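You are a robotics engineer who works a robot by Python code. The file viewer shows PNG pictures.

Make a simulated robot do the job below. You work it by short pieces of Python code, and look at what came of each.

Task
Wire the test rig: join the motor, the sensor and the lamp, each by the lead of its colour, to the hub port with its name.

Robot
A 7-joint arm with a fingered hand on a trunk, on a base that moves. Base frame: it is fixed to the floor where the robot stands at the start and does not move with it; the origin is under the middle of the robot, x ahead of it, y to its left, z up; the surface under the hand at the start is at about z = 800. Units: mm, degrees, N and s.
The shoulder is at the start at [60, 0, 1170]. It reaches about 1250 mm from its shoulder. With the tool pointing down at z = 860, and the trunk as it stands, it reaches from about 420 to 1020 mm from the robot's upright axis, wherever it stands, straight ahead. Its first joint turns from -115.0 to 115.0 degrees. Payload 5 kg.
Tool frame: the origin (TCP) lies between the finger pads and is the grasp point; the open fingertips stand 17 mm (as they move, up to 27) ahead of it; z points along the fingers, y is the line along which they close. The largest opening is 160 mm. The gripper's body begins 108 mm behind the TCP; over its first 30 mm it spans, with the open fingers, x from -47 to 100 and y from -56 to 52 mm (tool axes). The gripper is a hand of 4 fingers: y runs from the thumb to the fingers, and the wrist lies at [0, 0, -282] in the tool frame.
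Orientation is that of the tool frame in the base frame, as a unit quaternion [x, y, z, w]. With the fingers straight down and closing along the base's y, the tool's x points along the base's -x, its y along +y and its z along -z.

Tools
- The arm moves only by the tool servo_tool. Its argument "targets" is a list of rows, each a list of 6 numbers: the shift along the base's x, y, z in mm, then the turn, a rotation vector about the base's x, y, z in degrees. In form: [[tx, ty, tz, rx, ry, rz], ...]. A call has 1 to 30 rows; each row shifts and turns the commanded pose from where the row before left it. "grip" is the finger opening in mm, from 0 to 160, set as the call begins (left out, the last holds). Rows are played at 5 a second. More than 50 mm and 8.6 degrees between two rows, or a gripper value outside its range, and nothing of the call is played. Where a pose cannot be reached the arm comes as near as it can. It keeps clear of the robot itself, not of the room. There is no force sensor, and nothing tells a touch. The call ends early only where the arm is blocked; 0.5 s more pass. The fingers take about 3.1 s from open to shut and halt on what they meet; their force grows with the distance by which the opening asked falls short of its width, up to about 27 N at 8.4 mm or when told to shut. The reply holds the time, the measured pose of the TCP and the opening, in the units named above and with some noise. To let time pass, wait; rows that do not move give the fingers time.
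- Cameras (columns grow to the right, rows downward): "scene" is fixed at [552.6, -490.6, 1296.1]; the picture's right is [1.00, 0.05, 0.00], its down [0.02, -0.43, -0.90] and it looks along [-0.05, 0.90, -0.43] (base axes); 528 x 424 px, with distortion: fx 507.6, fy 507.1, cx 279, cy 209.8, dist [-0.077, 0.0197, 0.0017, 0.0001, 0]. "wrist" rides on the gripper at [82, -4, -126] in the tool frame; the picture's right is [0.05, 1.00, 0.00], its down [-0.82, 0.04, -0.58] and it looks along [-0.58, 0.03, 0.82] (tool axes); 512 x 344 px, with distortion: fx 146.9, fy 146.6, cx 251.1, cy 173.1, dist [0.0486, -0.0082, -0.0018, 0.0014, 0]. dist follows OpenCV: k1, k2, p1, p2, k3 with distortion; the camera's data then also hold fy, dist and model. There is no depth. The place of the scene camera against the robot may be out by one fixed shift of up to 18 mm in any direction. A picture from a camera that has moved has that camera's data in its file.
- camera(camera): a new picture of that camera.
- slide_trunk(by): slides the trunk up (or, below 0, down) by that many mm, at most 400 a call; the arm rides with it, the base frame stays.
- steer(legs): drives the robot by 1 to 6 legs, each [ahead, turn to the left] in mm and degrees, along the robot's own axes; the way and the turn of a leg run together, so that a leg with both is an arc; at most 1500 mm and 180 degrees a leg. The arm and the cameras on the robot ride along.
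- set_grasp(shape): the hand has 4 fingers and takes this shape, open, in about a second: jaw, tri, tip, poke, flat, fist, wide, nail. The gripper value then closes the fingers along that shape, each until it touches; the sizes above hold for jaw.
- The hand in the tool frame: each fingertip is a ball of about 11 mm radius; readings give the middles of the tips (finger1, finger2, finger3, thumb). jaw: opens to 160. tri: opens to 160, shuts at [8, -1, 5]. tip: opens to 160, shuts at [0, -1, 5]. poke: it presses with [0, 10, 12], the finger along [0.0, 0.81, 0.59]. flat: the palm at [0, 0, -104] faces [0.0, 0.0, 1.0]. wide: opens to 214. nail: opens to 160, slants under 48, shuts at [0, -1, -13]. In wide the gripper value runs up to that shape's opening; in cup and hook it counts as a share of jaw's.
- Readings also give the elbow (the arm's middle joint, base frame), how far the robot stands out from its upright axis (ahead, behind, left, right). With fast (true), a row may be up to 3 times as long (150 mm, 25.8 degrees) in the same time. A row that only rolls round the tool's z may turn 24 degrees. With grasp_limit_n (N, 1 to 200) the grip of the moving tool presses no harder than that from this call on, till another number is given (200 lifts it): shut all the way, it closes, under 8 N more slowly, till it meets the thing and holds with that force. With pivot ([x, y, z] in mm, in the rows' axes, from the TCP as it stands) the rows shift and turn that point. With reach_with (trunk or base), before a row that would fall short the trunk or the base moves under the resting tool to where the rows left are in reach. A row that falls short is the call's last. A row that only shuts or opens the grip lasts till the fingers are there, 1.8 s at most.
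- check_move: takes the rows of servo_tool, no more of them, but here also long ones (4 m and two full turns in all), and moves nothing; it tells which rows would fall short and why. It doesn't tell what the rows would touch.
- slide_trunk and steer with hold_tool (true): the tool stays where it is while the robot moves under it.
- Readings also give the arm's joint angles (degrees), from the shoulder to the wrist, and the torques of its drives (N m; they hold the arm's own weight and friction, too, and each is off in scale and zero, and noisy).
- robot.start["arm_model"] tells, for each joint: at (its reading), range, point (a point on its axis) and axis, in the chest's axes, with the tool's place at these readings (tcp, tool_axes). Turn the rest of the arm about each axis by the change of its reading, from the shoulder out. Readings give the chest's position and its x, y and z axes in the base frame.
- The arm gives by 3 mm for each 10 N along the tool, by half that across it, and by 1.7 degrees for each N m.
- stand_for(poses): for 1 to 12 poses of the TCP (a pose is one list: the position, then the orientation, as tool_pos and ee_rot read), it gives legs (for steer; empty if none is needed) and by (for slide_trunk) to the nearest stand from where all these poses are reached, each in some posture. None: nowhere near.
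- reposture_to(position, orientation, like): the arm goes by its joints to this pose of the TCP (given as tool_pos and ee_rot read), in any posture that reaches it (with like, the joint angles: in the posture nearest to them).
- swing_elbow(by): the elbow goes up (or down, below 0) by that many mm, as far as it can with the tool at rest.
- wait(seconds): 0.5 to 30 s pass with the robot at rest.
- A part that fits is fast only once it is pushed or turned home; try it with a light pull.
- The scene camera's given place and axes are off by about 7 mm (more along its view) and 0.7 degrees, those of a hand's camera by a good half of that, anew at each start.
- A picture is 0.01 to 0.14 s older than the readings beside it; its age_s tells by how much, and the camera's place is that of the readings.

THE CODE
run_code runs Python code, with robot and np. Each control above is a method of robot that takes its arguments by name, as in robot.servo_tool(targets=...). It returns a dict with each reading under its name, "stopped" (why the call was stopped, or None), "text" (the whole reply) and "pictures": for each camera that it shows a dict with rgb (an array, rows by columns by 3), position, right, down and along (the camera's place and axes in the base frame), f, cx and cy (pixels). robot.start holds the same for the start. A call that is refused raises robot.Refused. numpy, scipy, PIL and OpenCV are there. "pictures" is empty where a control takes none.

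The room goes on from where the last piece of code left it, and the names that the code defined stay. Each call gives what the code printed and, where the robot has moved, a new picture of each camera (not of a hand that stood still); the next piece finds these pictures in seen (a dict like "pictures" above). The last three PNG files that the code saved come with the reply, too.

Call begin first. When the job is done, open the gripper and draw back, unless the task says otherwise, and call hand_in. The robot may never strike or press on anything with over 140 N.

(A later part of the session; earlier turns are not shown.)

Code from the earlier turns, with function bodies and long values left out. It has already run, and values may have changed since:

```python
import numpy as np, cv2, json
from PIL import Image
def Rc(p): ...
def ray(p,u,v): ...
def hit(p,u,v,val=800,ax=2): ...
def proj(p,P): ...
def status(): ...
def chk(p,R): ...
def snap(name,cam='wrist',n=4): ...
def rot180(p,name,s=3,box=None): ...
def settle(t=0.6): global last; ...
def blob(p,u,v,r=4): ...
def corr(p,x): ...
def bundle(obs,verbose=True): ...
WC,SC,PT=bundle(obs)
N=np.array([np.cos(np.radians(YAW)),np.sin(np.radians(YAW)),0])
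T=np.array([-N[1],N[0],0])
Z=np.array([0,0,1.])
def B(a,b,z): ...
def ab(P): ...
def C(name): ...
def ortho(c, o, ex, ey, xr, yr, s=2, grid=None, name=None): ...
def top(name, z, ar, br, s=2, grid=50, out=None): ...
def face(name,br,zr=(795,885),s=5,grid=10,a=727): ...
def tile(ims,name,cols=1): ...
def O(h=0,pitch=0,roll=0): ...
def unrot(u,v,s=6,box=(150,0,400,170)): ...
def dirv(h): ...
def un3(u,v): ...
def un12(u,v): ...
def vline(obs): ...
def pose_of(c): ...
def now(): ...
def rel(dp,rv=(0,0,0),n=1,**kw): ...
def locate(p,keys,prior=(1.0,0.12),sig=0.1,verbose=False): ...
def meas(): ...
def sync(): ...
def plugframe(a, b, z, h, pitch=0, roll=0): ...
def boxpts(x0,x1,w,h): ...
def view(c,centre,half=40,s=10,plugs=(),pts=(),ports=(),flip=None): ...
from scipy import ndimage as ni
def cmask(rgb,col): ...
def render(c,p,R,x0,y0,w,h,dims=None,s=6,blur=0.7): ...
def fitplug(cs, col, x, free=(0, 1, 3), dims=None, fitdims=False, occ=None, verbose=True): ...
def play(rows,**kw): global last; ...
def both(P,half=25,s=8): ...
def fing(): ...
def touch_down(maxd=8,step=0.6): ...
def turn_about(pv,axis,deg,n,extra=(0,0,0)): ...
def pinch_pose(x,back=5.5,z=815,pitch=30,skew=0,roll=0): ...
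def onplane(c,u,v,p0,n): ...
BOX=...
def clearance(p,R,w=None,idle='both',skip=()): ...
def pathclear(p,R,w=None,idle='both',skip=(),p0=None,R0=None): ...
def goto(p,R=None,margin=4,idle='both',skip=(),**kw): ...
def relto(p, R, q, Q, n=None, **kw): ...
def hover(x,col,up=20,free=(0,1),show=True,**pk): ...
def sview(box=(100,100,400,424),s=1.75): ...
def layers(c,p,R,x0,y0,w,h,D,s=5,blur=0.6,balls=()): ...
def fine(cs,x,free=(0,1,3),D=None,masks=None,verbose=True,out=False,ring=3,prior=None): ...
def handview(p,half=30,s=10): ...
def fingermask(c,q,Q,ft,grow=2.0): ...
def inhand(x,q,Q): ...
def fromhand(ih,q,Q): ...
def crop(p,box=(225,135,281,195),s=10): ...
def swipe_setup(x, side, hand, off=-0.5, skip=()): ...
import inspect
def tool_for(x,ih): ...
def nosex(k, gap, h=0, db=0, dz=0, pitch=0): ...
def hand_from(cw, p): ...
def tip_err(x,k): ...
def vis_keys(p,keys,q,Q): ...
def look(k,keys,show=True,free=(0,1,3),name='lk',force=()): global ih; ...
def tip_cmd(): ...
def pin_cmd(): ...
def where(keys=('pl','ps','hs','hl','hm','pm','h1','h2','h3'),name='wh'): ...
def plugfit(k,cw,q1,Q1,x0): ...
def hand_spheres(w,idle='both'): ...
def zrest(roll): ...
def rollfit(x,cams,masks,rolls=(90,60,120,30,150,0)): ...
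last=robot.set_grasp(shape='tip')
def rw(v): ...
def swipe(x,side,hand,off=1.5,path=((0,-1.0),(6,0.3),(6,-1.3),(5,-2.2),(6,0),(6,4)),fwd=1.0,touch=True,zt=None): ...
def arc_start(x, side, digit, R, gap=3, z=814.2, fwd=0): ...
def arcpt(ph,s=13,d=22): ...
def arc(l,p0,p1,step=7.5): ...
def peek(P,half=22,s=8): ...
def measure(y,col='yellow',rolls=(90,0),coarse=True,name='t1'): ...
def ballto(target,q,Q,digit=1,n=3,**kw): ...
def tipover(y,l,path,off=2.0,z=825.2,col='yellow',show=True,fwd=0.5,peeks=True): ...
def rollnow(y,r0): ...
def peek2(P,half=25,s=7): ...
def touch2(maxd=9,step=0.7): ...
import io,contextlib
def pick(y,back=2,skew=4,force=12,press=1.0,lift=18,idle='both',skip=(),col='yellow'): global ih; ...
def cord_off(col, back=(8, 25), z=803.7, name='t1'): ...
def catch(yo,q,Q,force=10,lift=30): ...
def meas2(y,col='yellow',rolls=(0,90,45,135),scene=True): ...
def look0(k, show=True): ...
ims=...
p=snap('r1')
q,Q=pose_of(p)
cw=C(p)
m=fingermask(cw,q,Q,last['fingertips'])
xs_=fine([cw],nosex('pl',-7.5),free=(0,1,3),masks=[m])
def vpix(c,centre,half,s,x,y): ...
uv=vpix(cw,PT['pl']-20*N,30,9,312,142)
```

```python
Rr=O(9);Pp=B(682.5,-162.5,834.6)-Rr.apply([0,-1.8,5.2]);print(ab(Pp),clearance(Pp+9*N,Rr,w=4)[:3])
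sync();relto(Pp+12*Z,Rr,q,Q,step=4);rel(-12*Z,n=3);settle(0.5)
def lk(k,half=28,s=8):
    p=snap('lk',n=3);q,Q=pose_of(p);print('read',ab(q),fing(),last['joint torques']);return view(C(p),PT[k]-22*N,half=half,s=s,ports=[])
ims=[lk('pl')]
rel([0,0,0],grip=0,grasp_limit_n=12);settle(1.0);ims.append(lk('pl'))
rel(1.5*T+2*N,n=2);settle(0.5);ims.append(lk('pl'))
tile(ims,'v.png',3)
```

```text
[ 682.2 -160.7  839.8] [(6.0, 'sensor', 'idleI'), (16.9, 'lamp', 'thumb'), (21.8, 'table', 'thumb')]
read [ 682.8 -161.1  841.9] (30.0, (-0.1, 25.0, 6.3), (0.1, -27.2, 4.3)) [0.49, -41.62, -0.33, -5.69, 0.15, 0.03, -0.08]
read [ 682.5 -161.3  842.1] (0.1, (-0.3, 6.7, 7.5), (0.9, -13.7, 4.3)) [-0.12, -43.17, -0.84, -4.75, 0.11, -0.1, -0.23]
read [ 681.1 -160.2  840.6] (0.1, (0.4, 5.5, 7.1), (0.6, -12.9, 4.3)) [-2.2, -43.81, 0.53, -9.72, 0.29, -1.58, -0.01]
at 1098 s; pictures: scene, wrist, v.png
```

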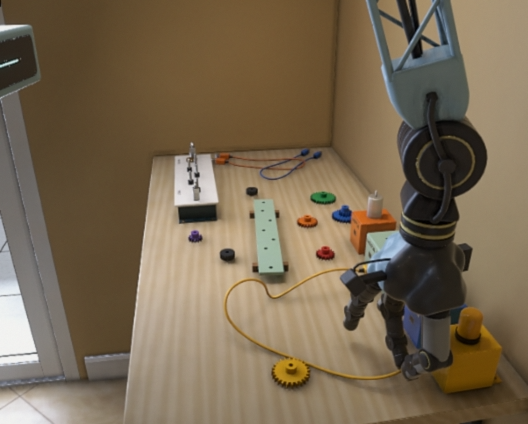

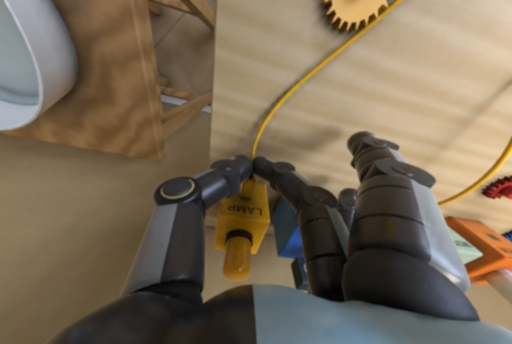

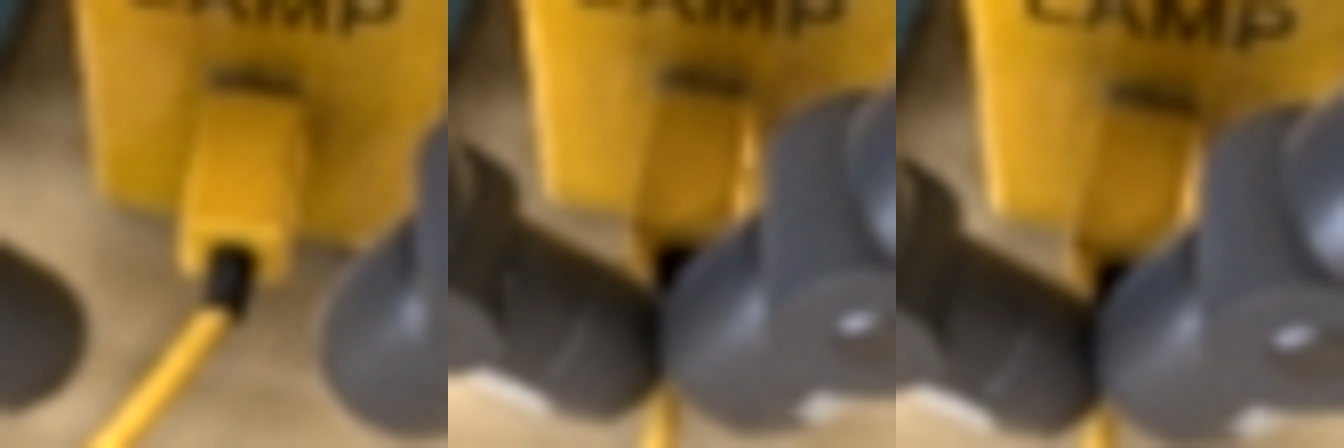

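```python
def pushhome(k,n=7,lim=-5.2):
    ims=[]
    for i in range(n):
        rel(2.5*N,n=2);settle(0.5);ims.append(lk(k,half=26,s=7))
        q,Q=meas()
        if last['joint torques'][5]<lim: break
    tile(ims,'v.png',4)
pushhome('pl')
```

```text
read [ 683.  -159.   839.2] (0.1, (0.5, 7.7, 7.1), (0.6, -12.9, 4.3)) [-3.73, -47.06, 1.58, -13.34, 0.55, -2.83, -0.22]
read [ 685.5 -159.4  840.2] (0.1, (0.5, 7.7, 7.1), (0.6, -12.9, 4.3)) [-1.53, -46.31, 0.44, -11.83, 0.23, -2.48, -0.21]
read [ 687.3 -159.   839.1] (0.1, (0.5, 7.7, 7.1), (0.6, -12.9, 4.3)) [-1.27, -47.54, 0.86, -14.05, 0.23, -3.47, -0.21]
read [ 688.6 -159.5  840.1] (0.1, (0.5, 7.7, 7.1), (0.6, -12.9, 4.3)) [-2.76, -48.18, 0.0, -17.76, 0.48, -4.54, 0.03]
read [ 688.7 -158.7  839.2] (0.1, (0.5, 7.7, 7.1), (0.6, -12.9, 4.3)) [-2.41, -51.88, 1.08, -19.11, 0.48, -5.58, -0.08]
at 1104 s; pictures: scene, wrist, v.png
```

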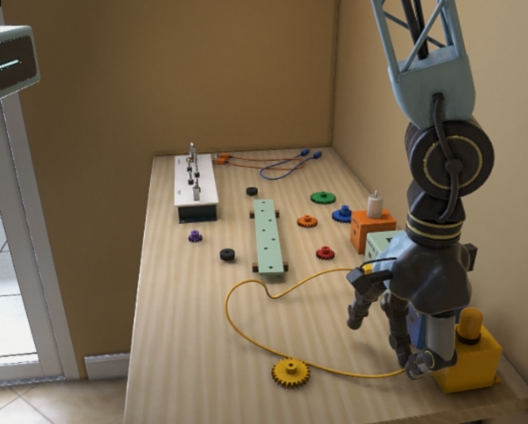

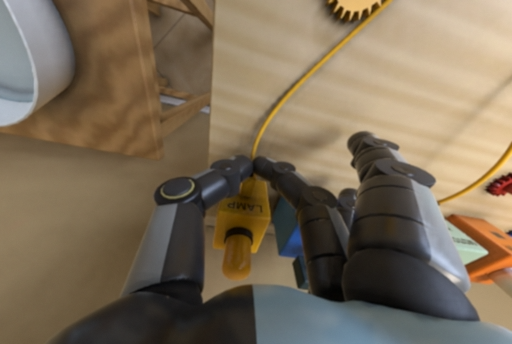

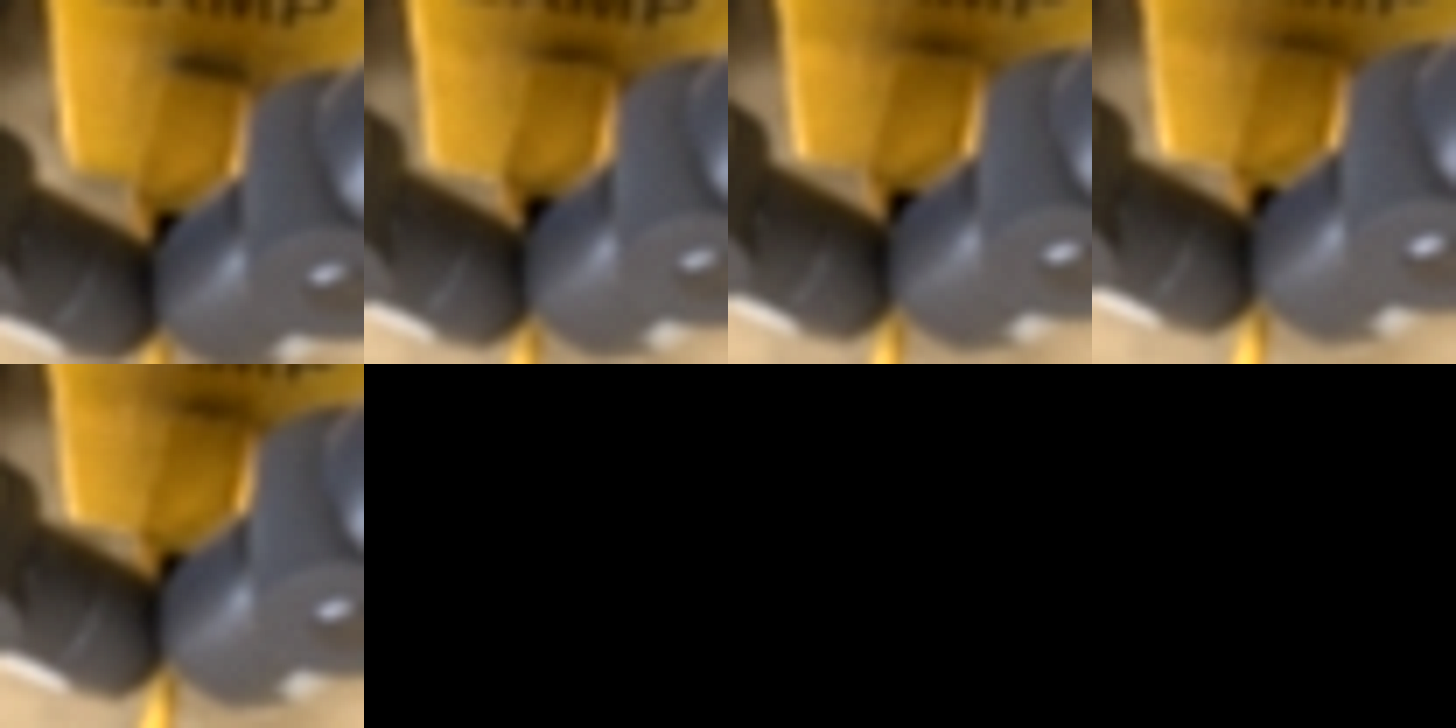

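```python
rel(-5*N,n=2);rel(-4*N,n=2);settle(0.5);print(last['joint torques'])
rel([0,0,0],grip=28);settle(0.8)
rel(-6*N+8*Z,n=2);rel(-14*N+55*Z,n=4);settle(0.5)
ps=snap('tmps','scene',6);cs,xs,rs=locate(ps,['h1','h2','h3','hs','ps'] );print(xs,rs.round(2))
x=nosex('pl',-12.0);cw=C(snap('tmp'))
tile([view(cs,PT['pl']-14*N,half=20,s=13,plugs=[plugframe(*x)]),view(cs,PT['pl']-14*N,half=20,s=13),view(cw,PT['pl']-14*N,half=20,s=13)],'v.png',3)
```

```text
[-0.54, -43.67, -0.99, -9.75, 0.2, -1.68, -0.25]
[ 0.   0.3 -0.2  0.  -0.  -0. ] [-0.   0.1  0.1 -0.  -0.1 -0.1]
at 1110 s; pictures: scene, wrist, v.png
```

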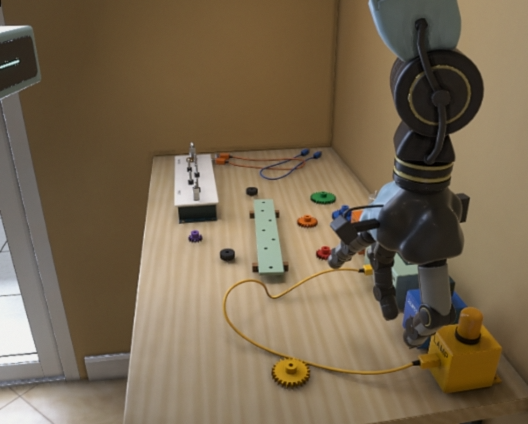

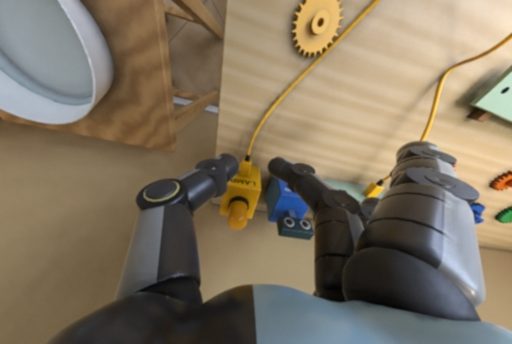

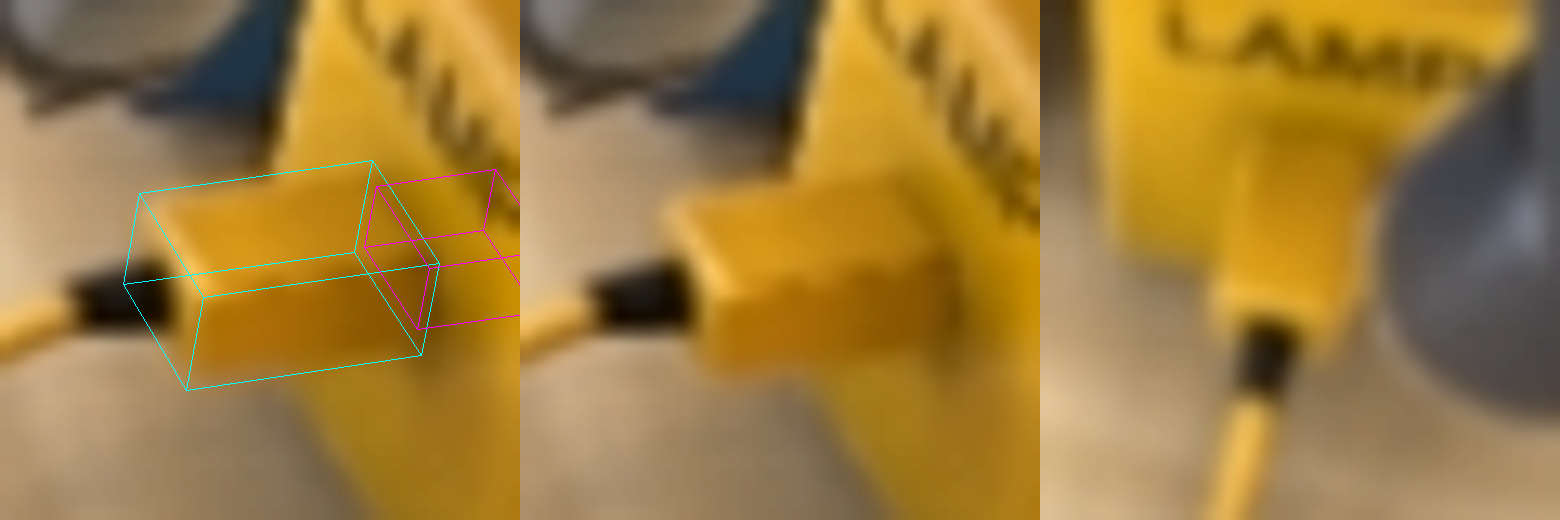

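```python
BOX['p_pl']=(692,727,-166,-151,842)
goto(B(620,-100,1000),O(10),it=0,idle='out')
goto(B(620,300,1010),O(40),it=0,idle='out')
chk(B(640,590,930),O(60))
goto(B(640,590,950),O(60),it=0,idle='out');settle(0.6)
p=snap('far1',n=6)
top('far1',804,(460,850),(470,780),s=3.5,grid=20).save('v.png')
```

```text
at [ 619.9 -104.4  997.7] err [-0.1 -4.4 -2.3] [ 0.1 -0.1 -0.3] w 28.7 q [-7.1, 38.6, -3.9, 118.0, 6.3, 23.5, -114.5] t 1111.7
at [ 619.4  300.3 1012.3] err [-0.6  0.3  2.3] [-0.2  0.1 -0.2] w 28.4 q [-42.9, 42.1, -0.6, 106.5, 0.5, 31.6, -100.9] t 1114.4
every row is in reach
fingertips at the last pose, as now bent (base frame): [[360.0, 729.0, 946.0], [466.0, 728.0, 925.0], [378.0, 786.0, 946.0], [515.0, 713.0, 927.0]]
at [637.6 591.  947.9] err [-2.4  1.  -2.1] [-0.   0.2  0.3] w 28.4 q [-57.6, 63.6, 3.0, 68.4, -3.4, 48.1, -102.1] t 1116.4
at 1117 s; pictures: scene, wrist, v.png
```

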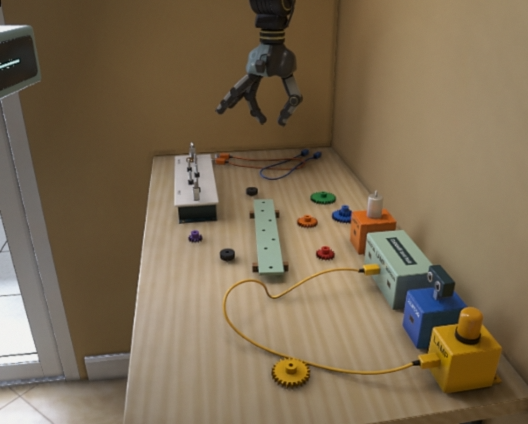

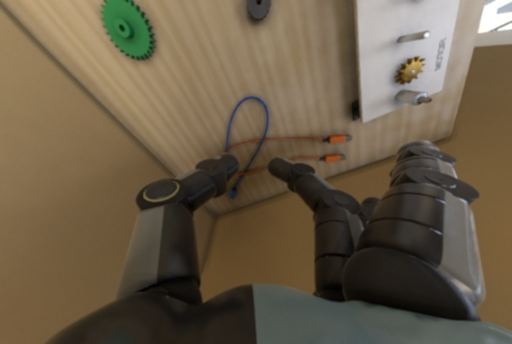

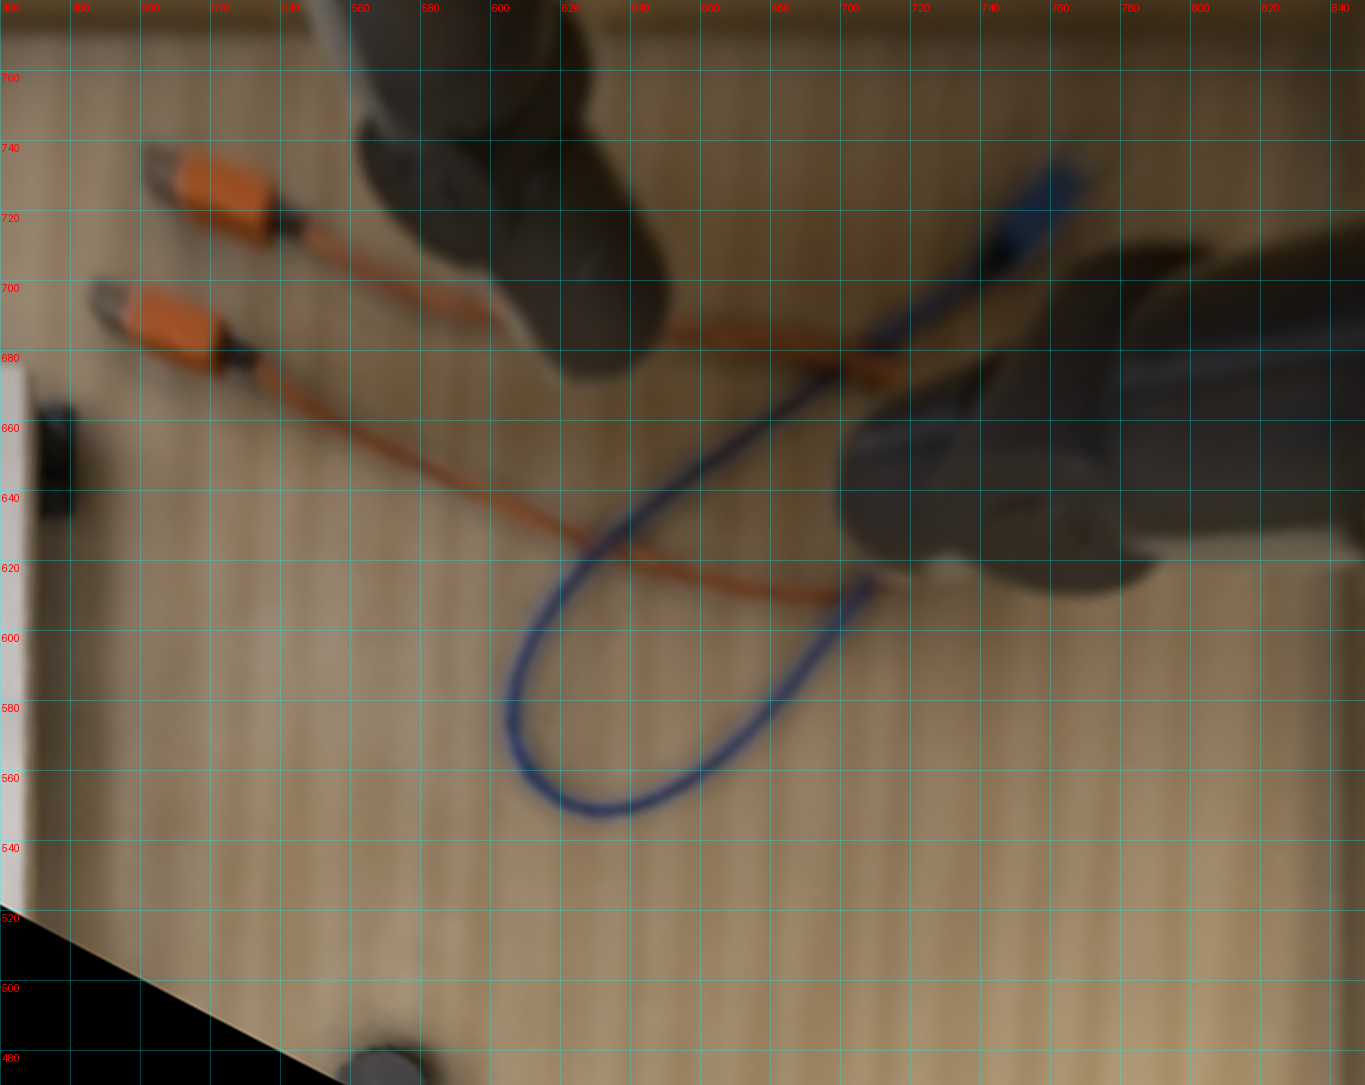

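```python
goto(B(630,520,1000),O(-60),it=0,idle='out');goto(B(640,560,980),O(-180),it=0,idle='out')
goto(B(640,640,900),O(-185),it=0,idle='out');settle(0.6)
p=snap('far2',n=6)
goto(B(640,590,900),O(-185),it=0,idle='out');settle(0.6)
p=snap('far3',n=6)
tile([top('far2',804,(560,800),(540,760),s=3.5,grid=20),top('far3',804,(560,800),(540,760),s=3.5,grid=20)],'v.png',2)
```

```text
at [ 630.9  520.4 1000.9] err [0.9 0.4 0.9] [-0.   0.1 -0.1] w 28.4 q [-70.7, 56.5, -23.8, 81.4, 27.0, 47.9, -4.8] t 1121.1
at [640.6 560.7 979.9] err [ 0.6  0.7 -0.1] [ 0.1 -0.1 -0. ] w 28.4 q [-82.3, 68.4, -46.0, 74.0, 51.6, 58.4, 105.3] t 1125.3
at [638.7 637.8 899.9] err [-1.3 -2.2 -0.1] [-0.1  0.3  0.3] w 28.4 q [-80.6, 79.7, -45.3, 57.0, 53.2, 61.4, 119.2] t 1126.3
at [642.5 591.1 899.2] err [ 2.5  1.1 -0.8] [-0.  -0.1  0. ] w 28.4 q [-81.2, 76.3, -45.0, 66.4, 54.3, 57.6, 113.1] t 1127.9
at 1128 s; pictures: scene, wrist, v.png
```

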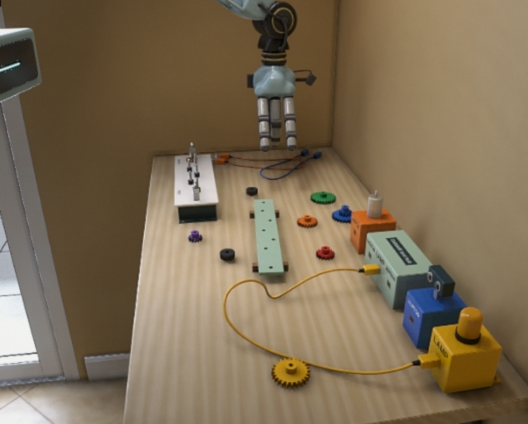

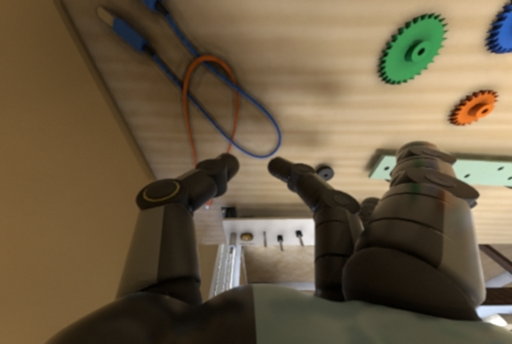

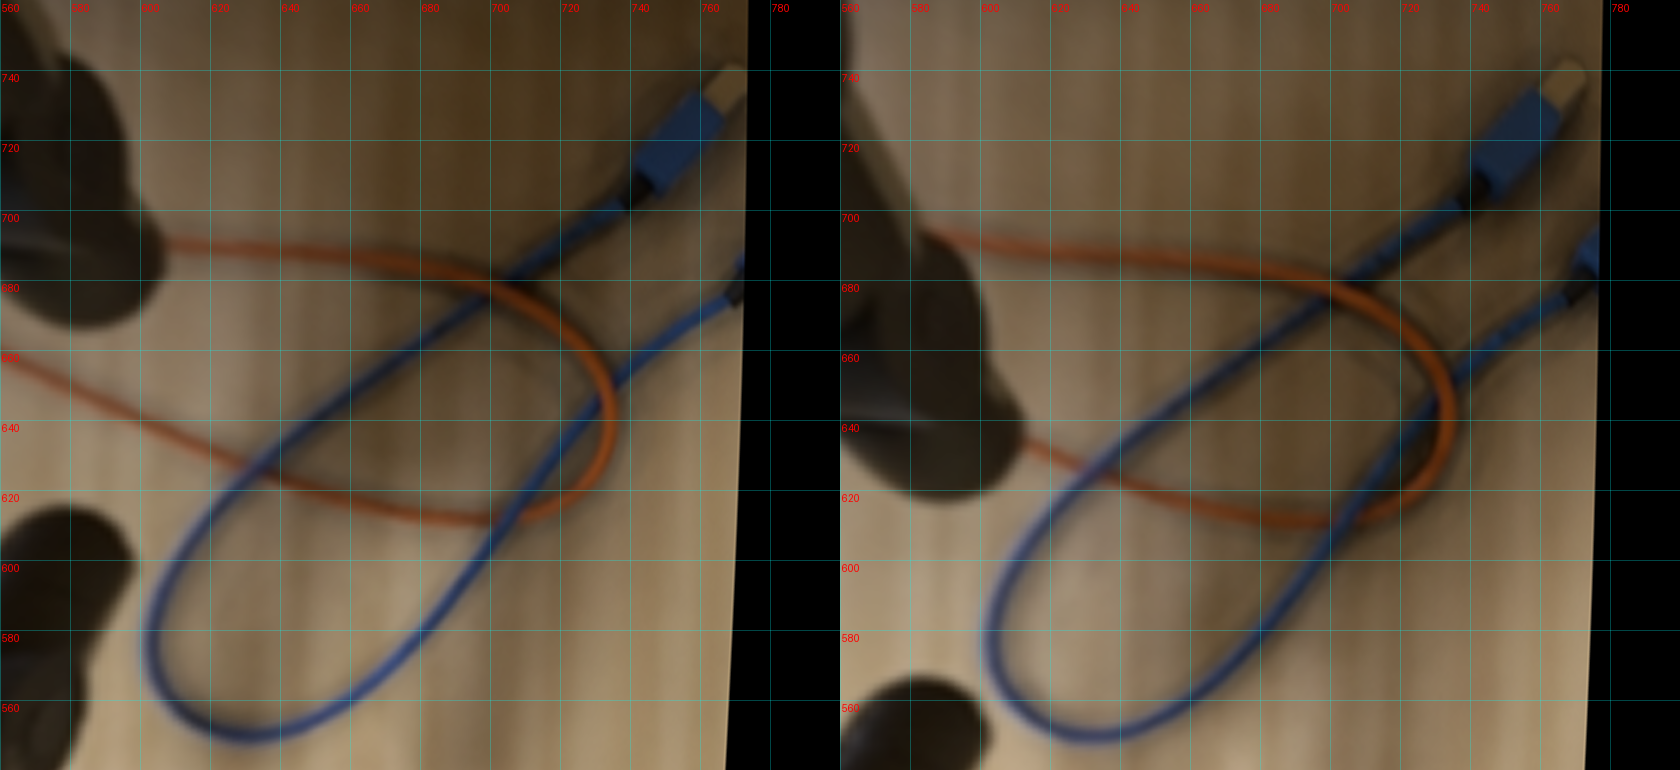

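```python
R=O(-127);P=B(621.5,611,814)-R.apply([0,-2,5]);print(clearance(P,R)[:3]);chk(P,R)
goto(P+60*Z,R,it=0,idle='out');goto(P+22*Z,R,it=0,idle='out');settle(0.6)
yo,sl,q,Q=cord_off('blue',back=(6,12),z=807.5)
c=C('t1');im=top('t1',806,(570,680),(560,670),s=6,grid=10)
tile([im,view(c,B(621,611,806),half=40,s=8)],'v.png',2)
```

```text
[(1.0, 'table', 'thumb'), (60.0, 'green', 'idleO'), (72.7, 'wallB', 'cam')]
every row is in reach
fingertips at the last pose, as now bent (base frame): [[597.0, 712.0, 833.0], [493.0, 726.0, 812.0], [573.0, 657.0, 833.0], [446.0, 747.0, 814.0]]
at [623.2 609.7 876.7] err [ 0.1 -0.1 -2.3] [-0.1 -0.   0. ] w 28.4 q [-78.3, 74.6, -34.5, 65.3, 43.5, 52.5, 61.7] t 1130.7
at [622.  607.8 841.8] err [-1.1 -2.   0.8] [-0.1  0.  -0.1] w 28.4 q [-77.8, 78.0, -34.4, 63.2, 45.1, 51.3, 61.6] t 1131.4
cord y -3.3 slope -0.8 deg [-3.  -3.1 -3.3 -3.4 -3.4 -3.3 -3.3 -3.2]
at 1132 s; pictures: scene, wrist, v.png
```

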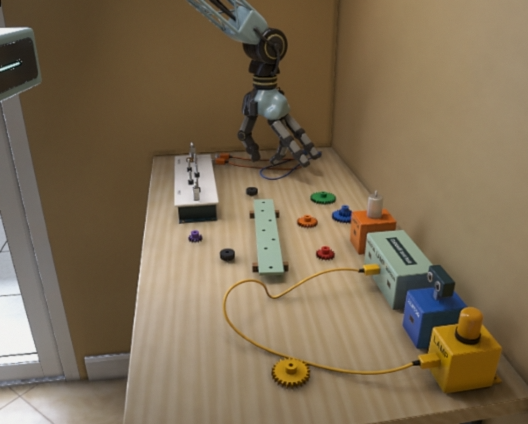

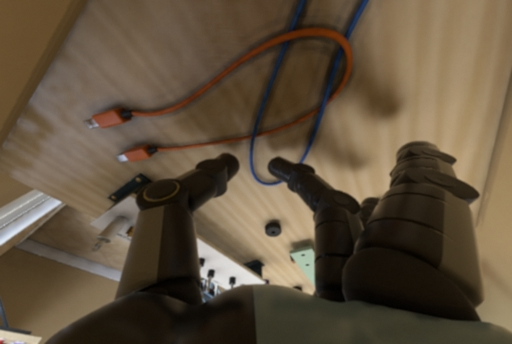

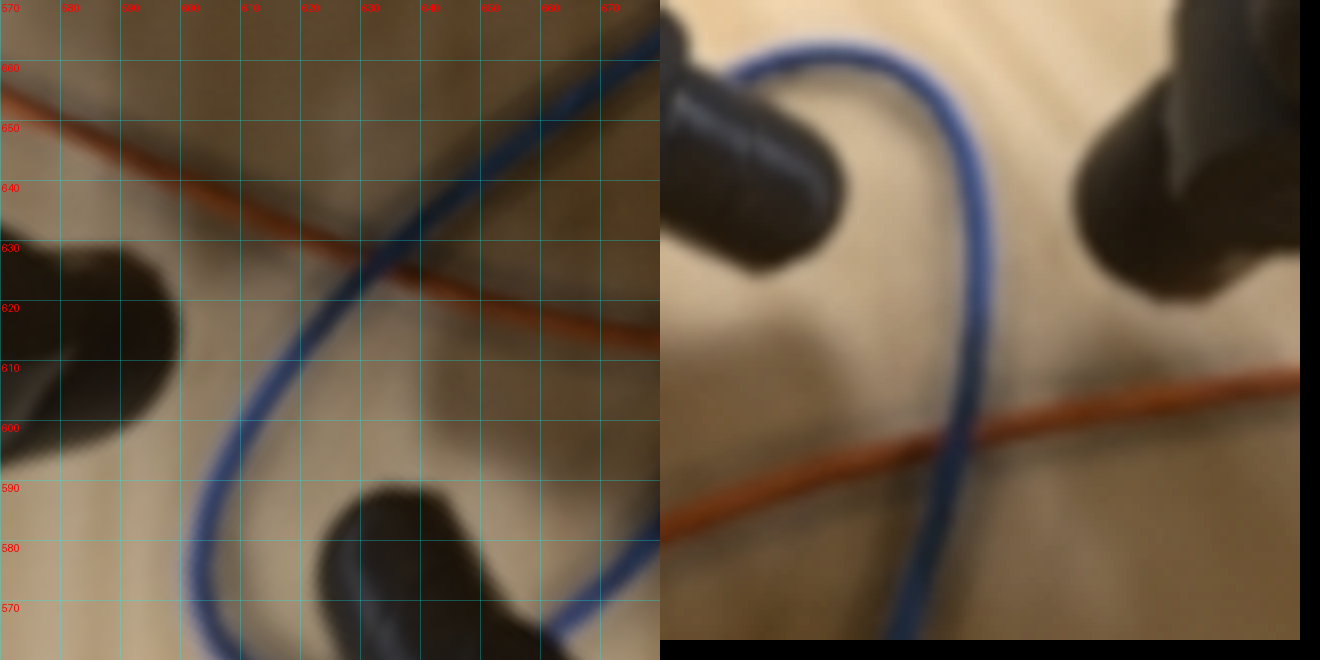

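```python
rel(dirv(53)*3);catch(yo,q,Q)
```

```text
touch after 3.5 [623.6 613.2 820.1] (28.0, (0.0, 24.4, 5.9), (-0.1, -26.4, 3.8))
(1.4, (-0.6, -1.5, 3.8), (-0.2, -19.3, 2.8))
(1.3, (-0.6, -1.5, 3.8), (-0.2, -19.3, 2.8))
at 1144 s; pictures: scene, wrist
```

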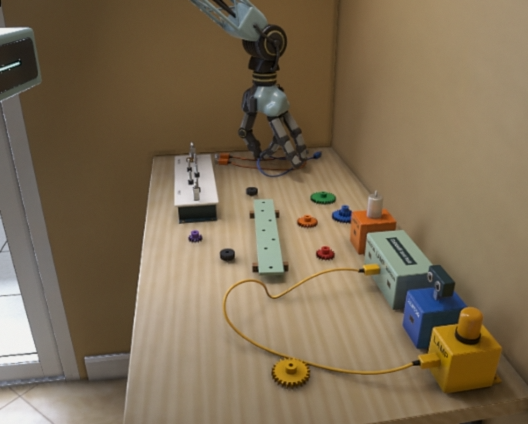

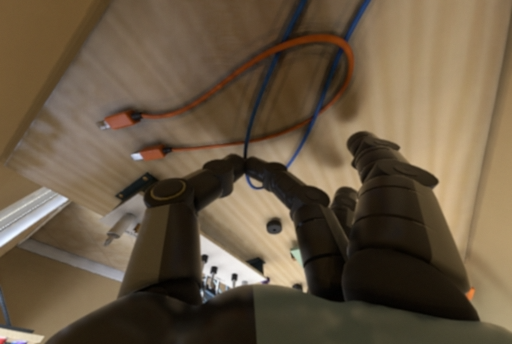

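```python
def far_view(box=(190,60,350,210),s=4): return sview(box=box,s=s)
def wview(s=1.3):
    im=Image.fromarray(snap('tmp',n=2)['rgb']);g=np.array(im).astype(float);g=255*(g/255)**0.7;im=Image.fromarray(g.astype(np.uint8));return im.resize((int(512*s),int(344*s)),Image.BICUBIC)
ims=[]
for a,b,z in ((635,620,900),(650,625,960)):
    goto(B(a,b,z),R,it=0,idle='in',step=12);settle(0.6);ims+=[far_view(s=3),wview()];print(fing())
tile(ims,'v.png',2)
```

```text
at [635.6 618.7 902.9] err [ 0.6 -1.3  2.9] [ 0.1  0.1 -0.2] w 1.2 q [-77.8, 74.3, -35.8, 62.3, 43.2, 55.5, 63.0] t 1145.7
(1.2, (-0.6, -1.5, 3.8), (-0.2, -19.3, 2.8))
at [650.7 626.  957.6] err [ 0.7  1.  -2.4] [0.1 0.1 0.3] w 1.2 q [-77.5, 72.1, -38.1, 59.8, 42.6, 60.4, 63.3] t 1148.2
(1.2, (-0.6, -1.5, 3.8), (-0.2, -19.3, 2.8))
at 1149 s; pictures: scene, wrist, v.png
```

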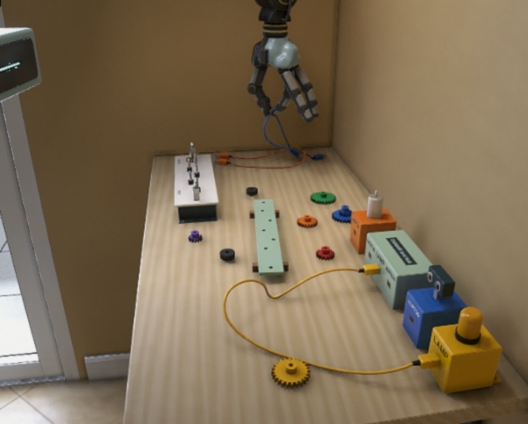

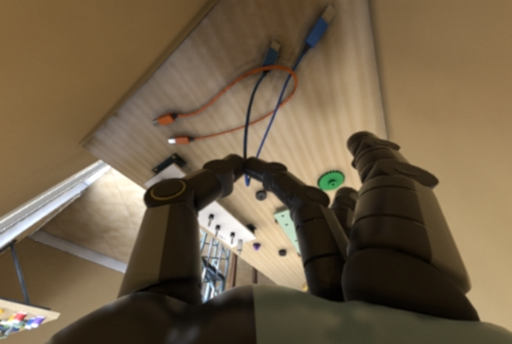

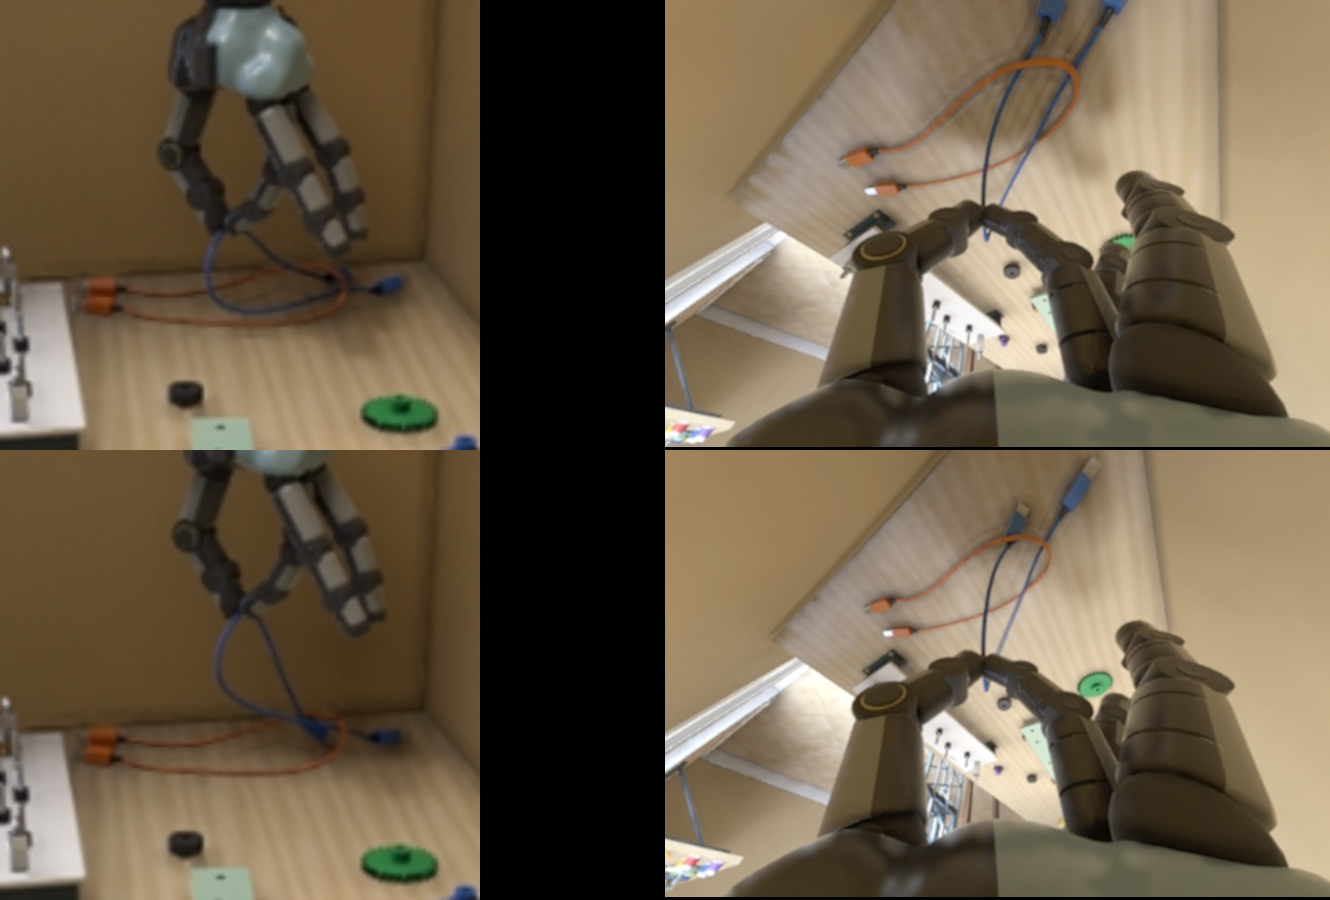

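```python
ims=[]
for a,b,z in ((635,595,1010),(630,575,1070)):
    goto(B(a,b,z),R,it=0,idle='in',step=10);settle(0.6);ims+=[far_view(box=(190,30,350,210),s=2.6),wview()];print(fing())
tile(ims,'v.png',2)
```

```text
at [ 636.7  596.2 1010.9] err [1.7 1.2 0.9] [-0.1 -0.2 -0.2] w 1.2 q [-79.5, 64.9, -38.7, 69.1, 41.0, 59.3, 61.1] t 1151.0
(1.2, (-0.6, -1.5, 3.8), (-0.2, -19.3, 2.8))
at [ 629.1  574.  1071.1] err [-0.9 -1.   1.1] [-0.  -0.2  0.3] w 1.2 q [-80.8, 59.1, -40.2, 73.6, 39.2, 60.9, 59.5] t 1153.8
(1.2, (-0.6, -1.5, 3.8), (-0.2, -19.3, 2.8))
at 1155 s; pictures: scene, wrist, v.png
```

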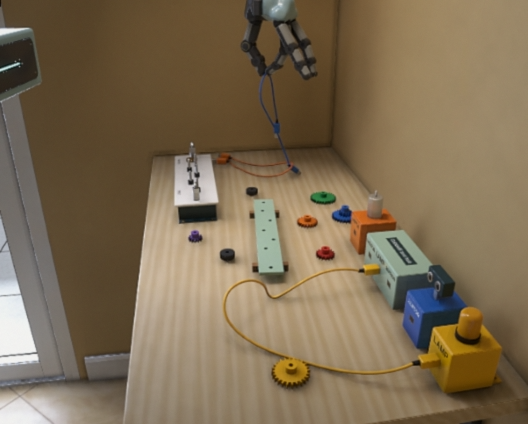

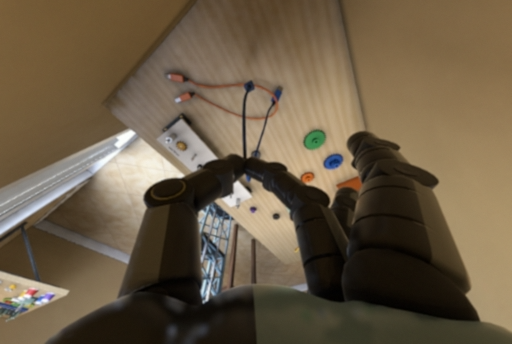

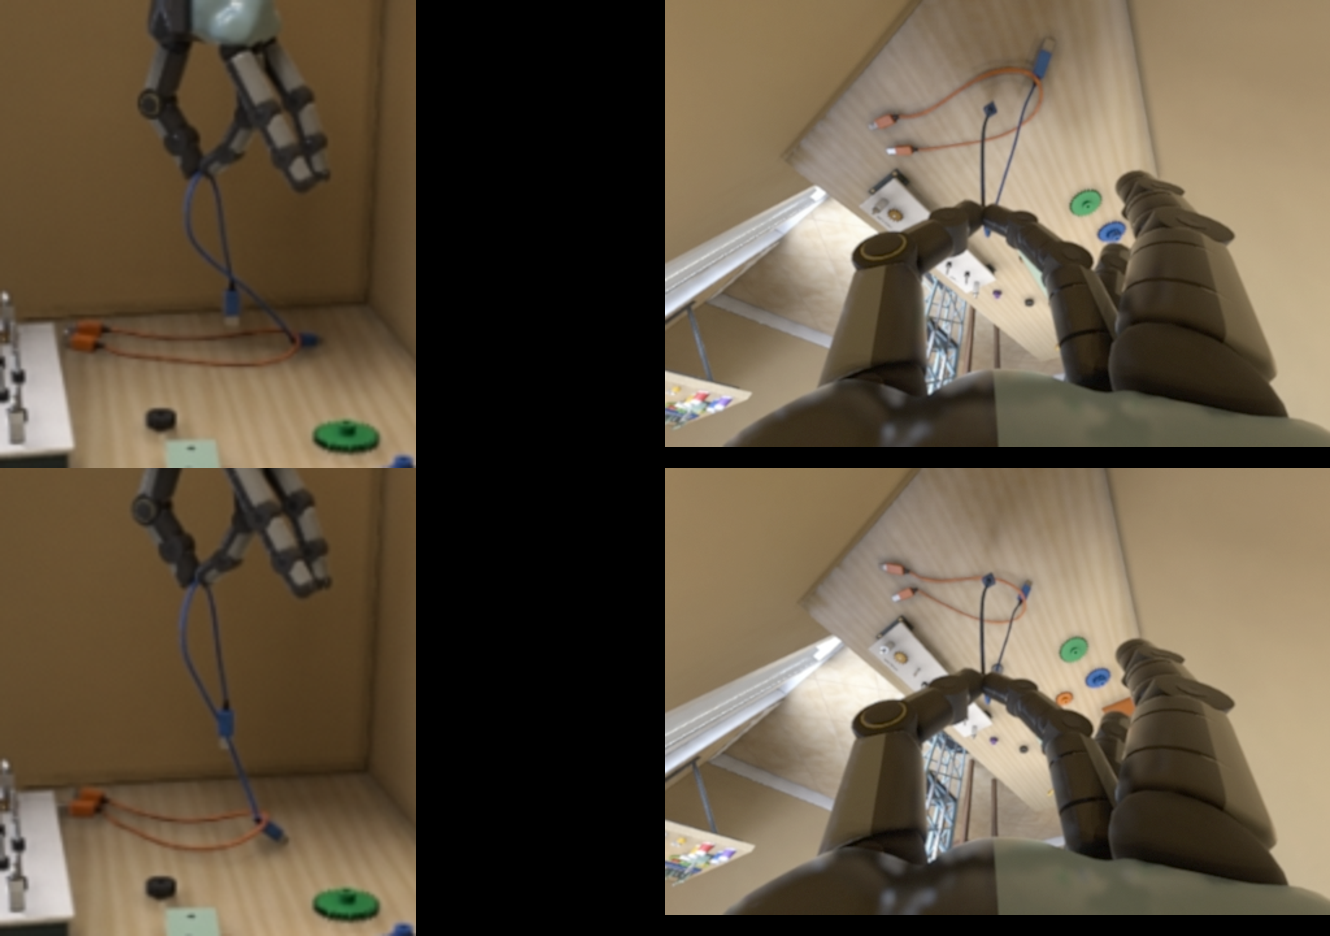

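```python
ims=[]
for a,b,z in ((590,590,1090),(575,600,1125)):
    goto(B(a,b,z),R,it=0,idle='in',step=10);settle(0.8);ims+=[far_view(box=(190,20,350,210),s=2.4),wview()];print(fing())
tile(ims,'v.png',2)
```

```text
at [ 589.3  589.5 1087.9] err [-0.7 -0.5 -2.1] [-0.1  0.3 -0.2] w 1.2 q [-84.7, 56.6, -41.0, 76.9, 39.0, 61.0, 61.8] t 1156.0
(1.2, (-0.6, -1.5, 3.8), (-0.2, -19.3, 2.8))
at [ 574.5  600.6 1125.3] err [-0.5  0.6  0.3] [ 0.4 -0.2 -0.2] w 1.2 q [-86.7, 53.8, -41.8, 77.3, 37.4, 62.3, 63.8] t 1158.4
(1.2, (-0.6, -1.5, 3.8), (-0.2, -19.3, 2.8))
at 1160 s; pictures: scene, wrist, v.png
```

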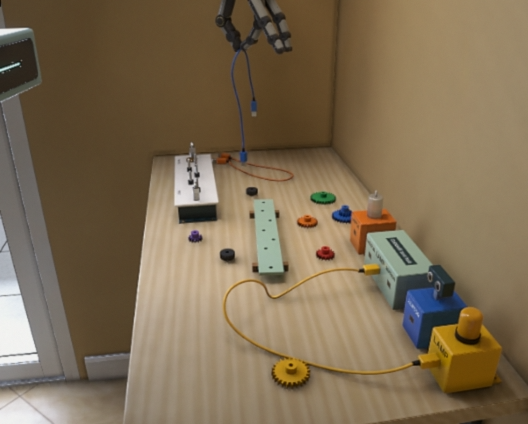

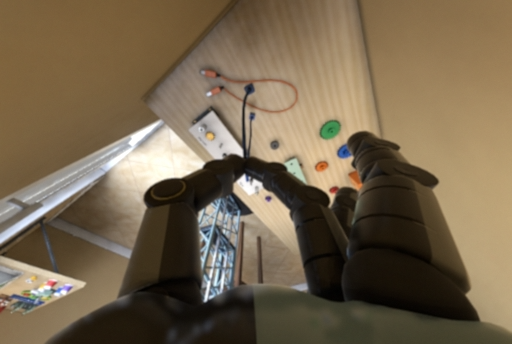

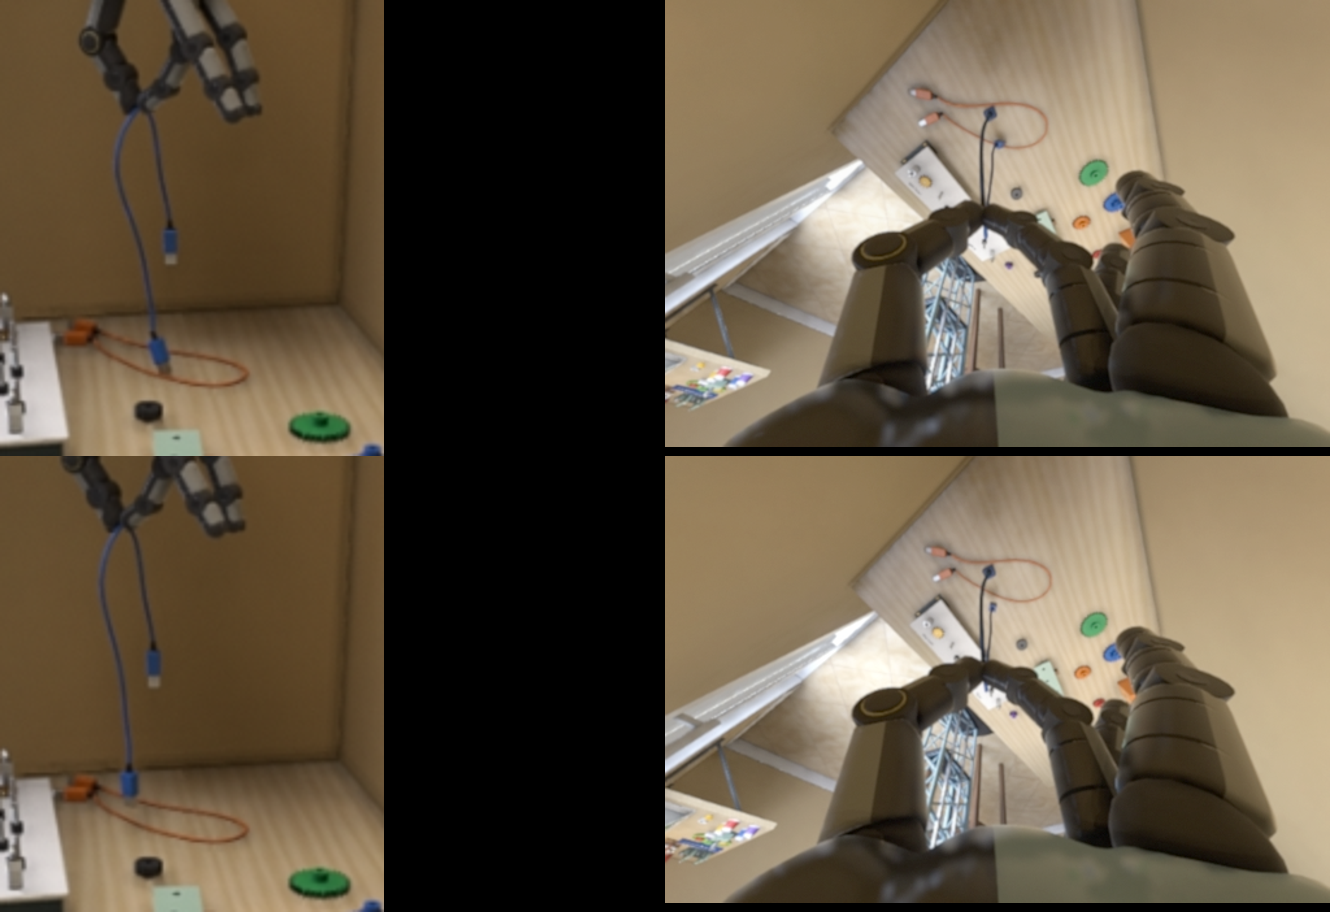

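```python
goto(B(600,560,1210),R,it=0,idle='in',step=12)
goto(B(610,250,1210),O(-150),it=0,idle='in',step=14,astep=2)
goto(B(640,-85,1190),O(-175),it=0,idle='in',step=14,astep=2);settle(2.0);print(fing())
p=snap('t1');ps=snap('tmps','scene')
```

```text
at [ 599.5  561.7 1209.5] err [-0.5  1.7 -0.5] [-0.1 -0.2  0.3] w 1.2 q [-85.1, 48.4, -44.4, 76.4, 34.0, 68.5, 61.9] t 1162.2
at [ 610.1  248.7 1211.2] err [ 0.1 -1.3  1.2] [0.3 0.  0.3] w 0.8 q [-80.4, 33.8, -55.6, 108.0, 33.9, 56.2, 56.1] t 1167.4
at [ 638.9  -86.  1189.1] err [-1.1 -1.  -0.9] [0.1 0.2 0.2] w 0.8 q [-51.4, 35.7, -59.7, 112.4, 38.3, 54.7, 44.3] t 1173.0
(0.8, (-0.6, -1.5, 3.8), (-0.2, -19.3, 2.8))
at 1176 s; pictures: scene, wrist
```

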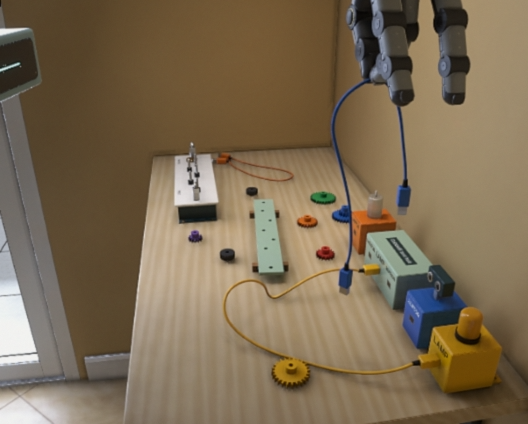

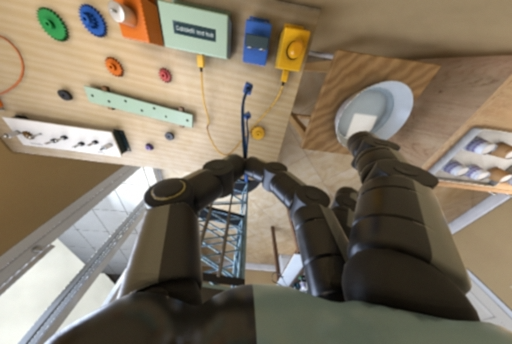

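```python
def cblob(pic,col,u,v,r=7):
    m=cmask(pic['rgb'],col);m=ni.gaussian_filter(m,1.3);u0,v0=int(u),int(v);w=m[v0-r:v0+r+1,u0-r:u0+r+1];w=np.clip(w-(w.max()+np.median(w))/2,0,None)
    Y,X=np.mgrid[v0-r:v0+r+1,u0-r:u0+r+1];return np.array([(w*X).sum()/w.sum(),(w*Y).sum()/w.sum()])
def tri2(c1,uv1,c2,uv2):
    o1,d1=ray(c1,*uv1);o2,d2=ray(c2,*uv2);t=np.linalg.lstsq(np.stack([d1,-d2],1),o2-o1,rcond=None)[0];A=o1+d1*t[0];B_=o2+d2*t[1];return (A+B_)/2,np.linalg.norm(A-B_)
for nm,w,s in (('B2',(247,116),(346,279)),('B1',(248,89),(403,196))):
    P,e=tri2(C(p),cblob(p,'blue',*w),C(ps),cblob(ps,'blue',*s,r=12));print(nm,ab(P),e)
tile([view(C(ps),hit(C(ps),346,279,900),half=25,s=8),view(C(ps),hit(C(ps),403,196,1030),half=25,s=8)],'v.png',2)
```

```text
B2 [621.6 -68.  915.5] 4.717230864616094
B1 [ 691.9  -67.6 1030.1] 1.3711665585489579
at 1176 s; pictures: v.png
```

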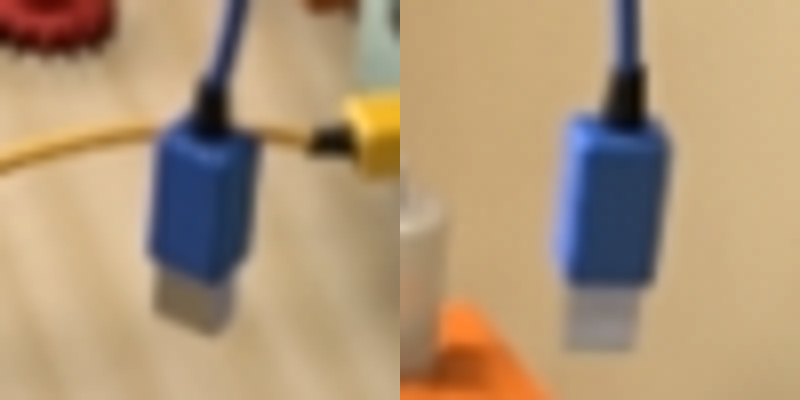

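```python
def hangfit(P,cams):
    res=[]
    for h in range(0,180,30):
        f=io.StringIO()
        with contextlib.redirect_stdout(f):
            x=fine(cams,np.array([*ab(P),h,-88,0]),free=(0,1,2,3,4,5))
        R_=plugframe(*x)[1];n=ab(R_.apply([0,0,1]));ax=ab(R_.apply([1,0,0]))
        res.append((float(f.getvalue().split()[-1]),round(np.degrees(np.arctan2(n[1],n[0]))%180),ax.round(2).tolist(),x.round(1).tolist()))
    res.sort();[print(r) for r in res[:3]];return np.array(res[0][3])
p=snap('t1',n=3);ps=snap('tmps','scene',3);ims=[]
for nm,w,s in (('B2',(247,116),(346,279)),('B1',(248,89),(403,196))):
    P,e=tri2(C(p),cblob(p,'blue',*w),C(ps),cblob(ps,'blue',*s,r=12));print(nm,ab(P),e)
    x=hangfit(P,[C(ps),C(p)]);ims+=[view(C(ps),P,half=22,s=8,plugs=[plugframe(*x)]),view(C(p),P,half=16,s=11,plugs=[plugframe(*x)])]
tile(ims,'v.png',4)
```

```text
B2 [622.  -70.6 916.2] 3.453142975584746
(0.48, 137, [-0.01, 0.0, -1.0], [623.8, -72.9, 916.6, 146.1, -89.6, 9.3])
(0.48, 137, [-0.0, 0.01, -1.0], [623.9, -72.7, 916.5, 110.5, -89.7, -26.2])
(0.5, 59, [-0.02, -0.02, -1.0], [623.5, -73.5, 917.0, 45.3, -91.8, -13.8])
B1 [ 691.9  -68.2 1030.1] 1.0959107378748698
(0.34, 80, [0.0, 0.02, -1.0], [693.4, -68.4, 1028.8, 83.3, -88.6, 3.5])
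(0.34, 81, [0.0, 0.04, -1.0], [693.3, -68.3, 1028.8, 85.8, -87.8, 5.2])
(0.34, 81, [0.0, 0.05, -1.0], [693.3, -68.2, 1028.7, 89.9, -87.0, 9.2])
at 1176 s; pictures: v.png
```

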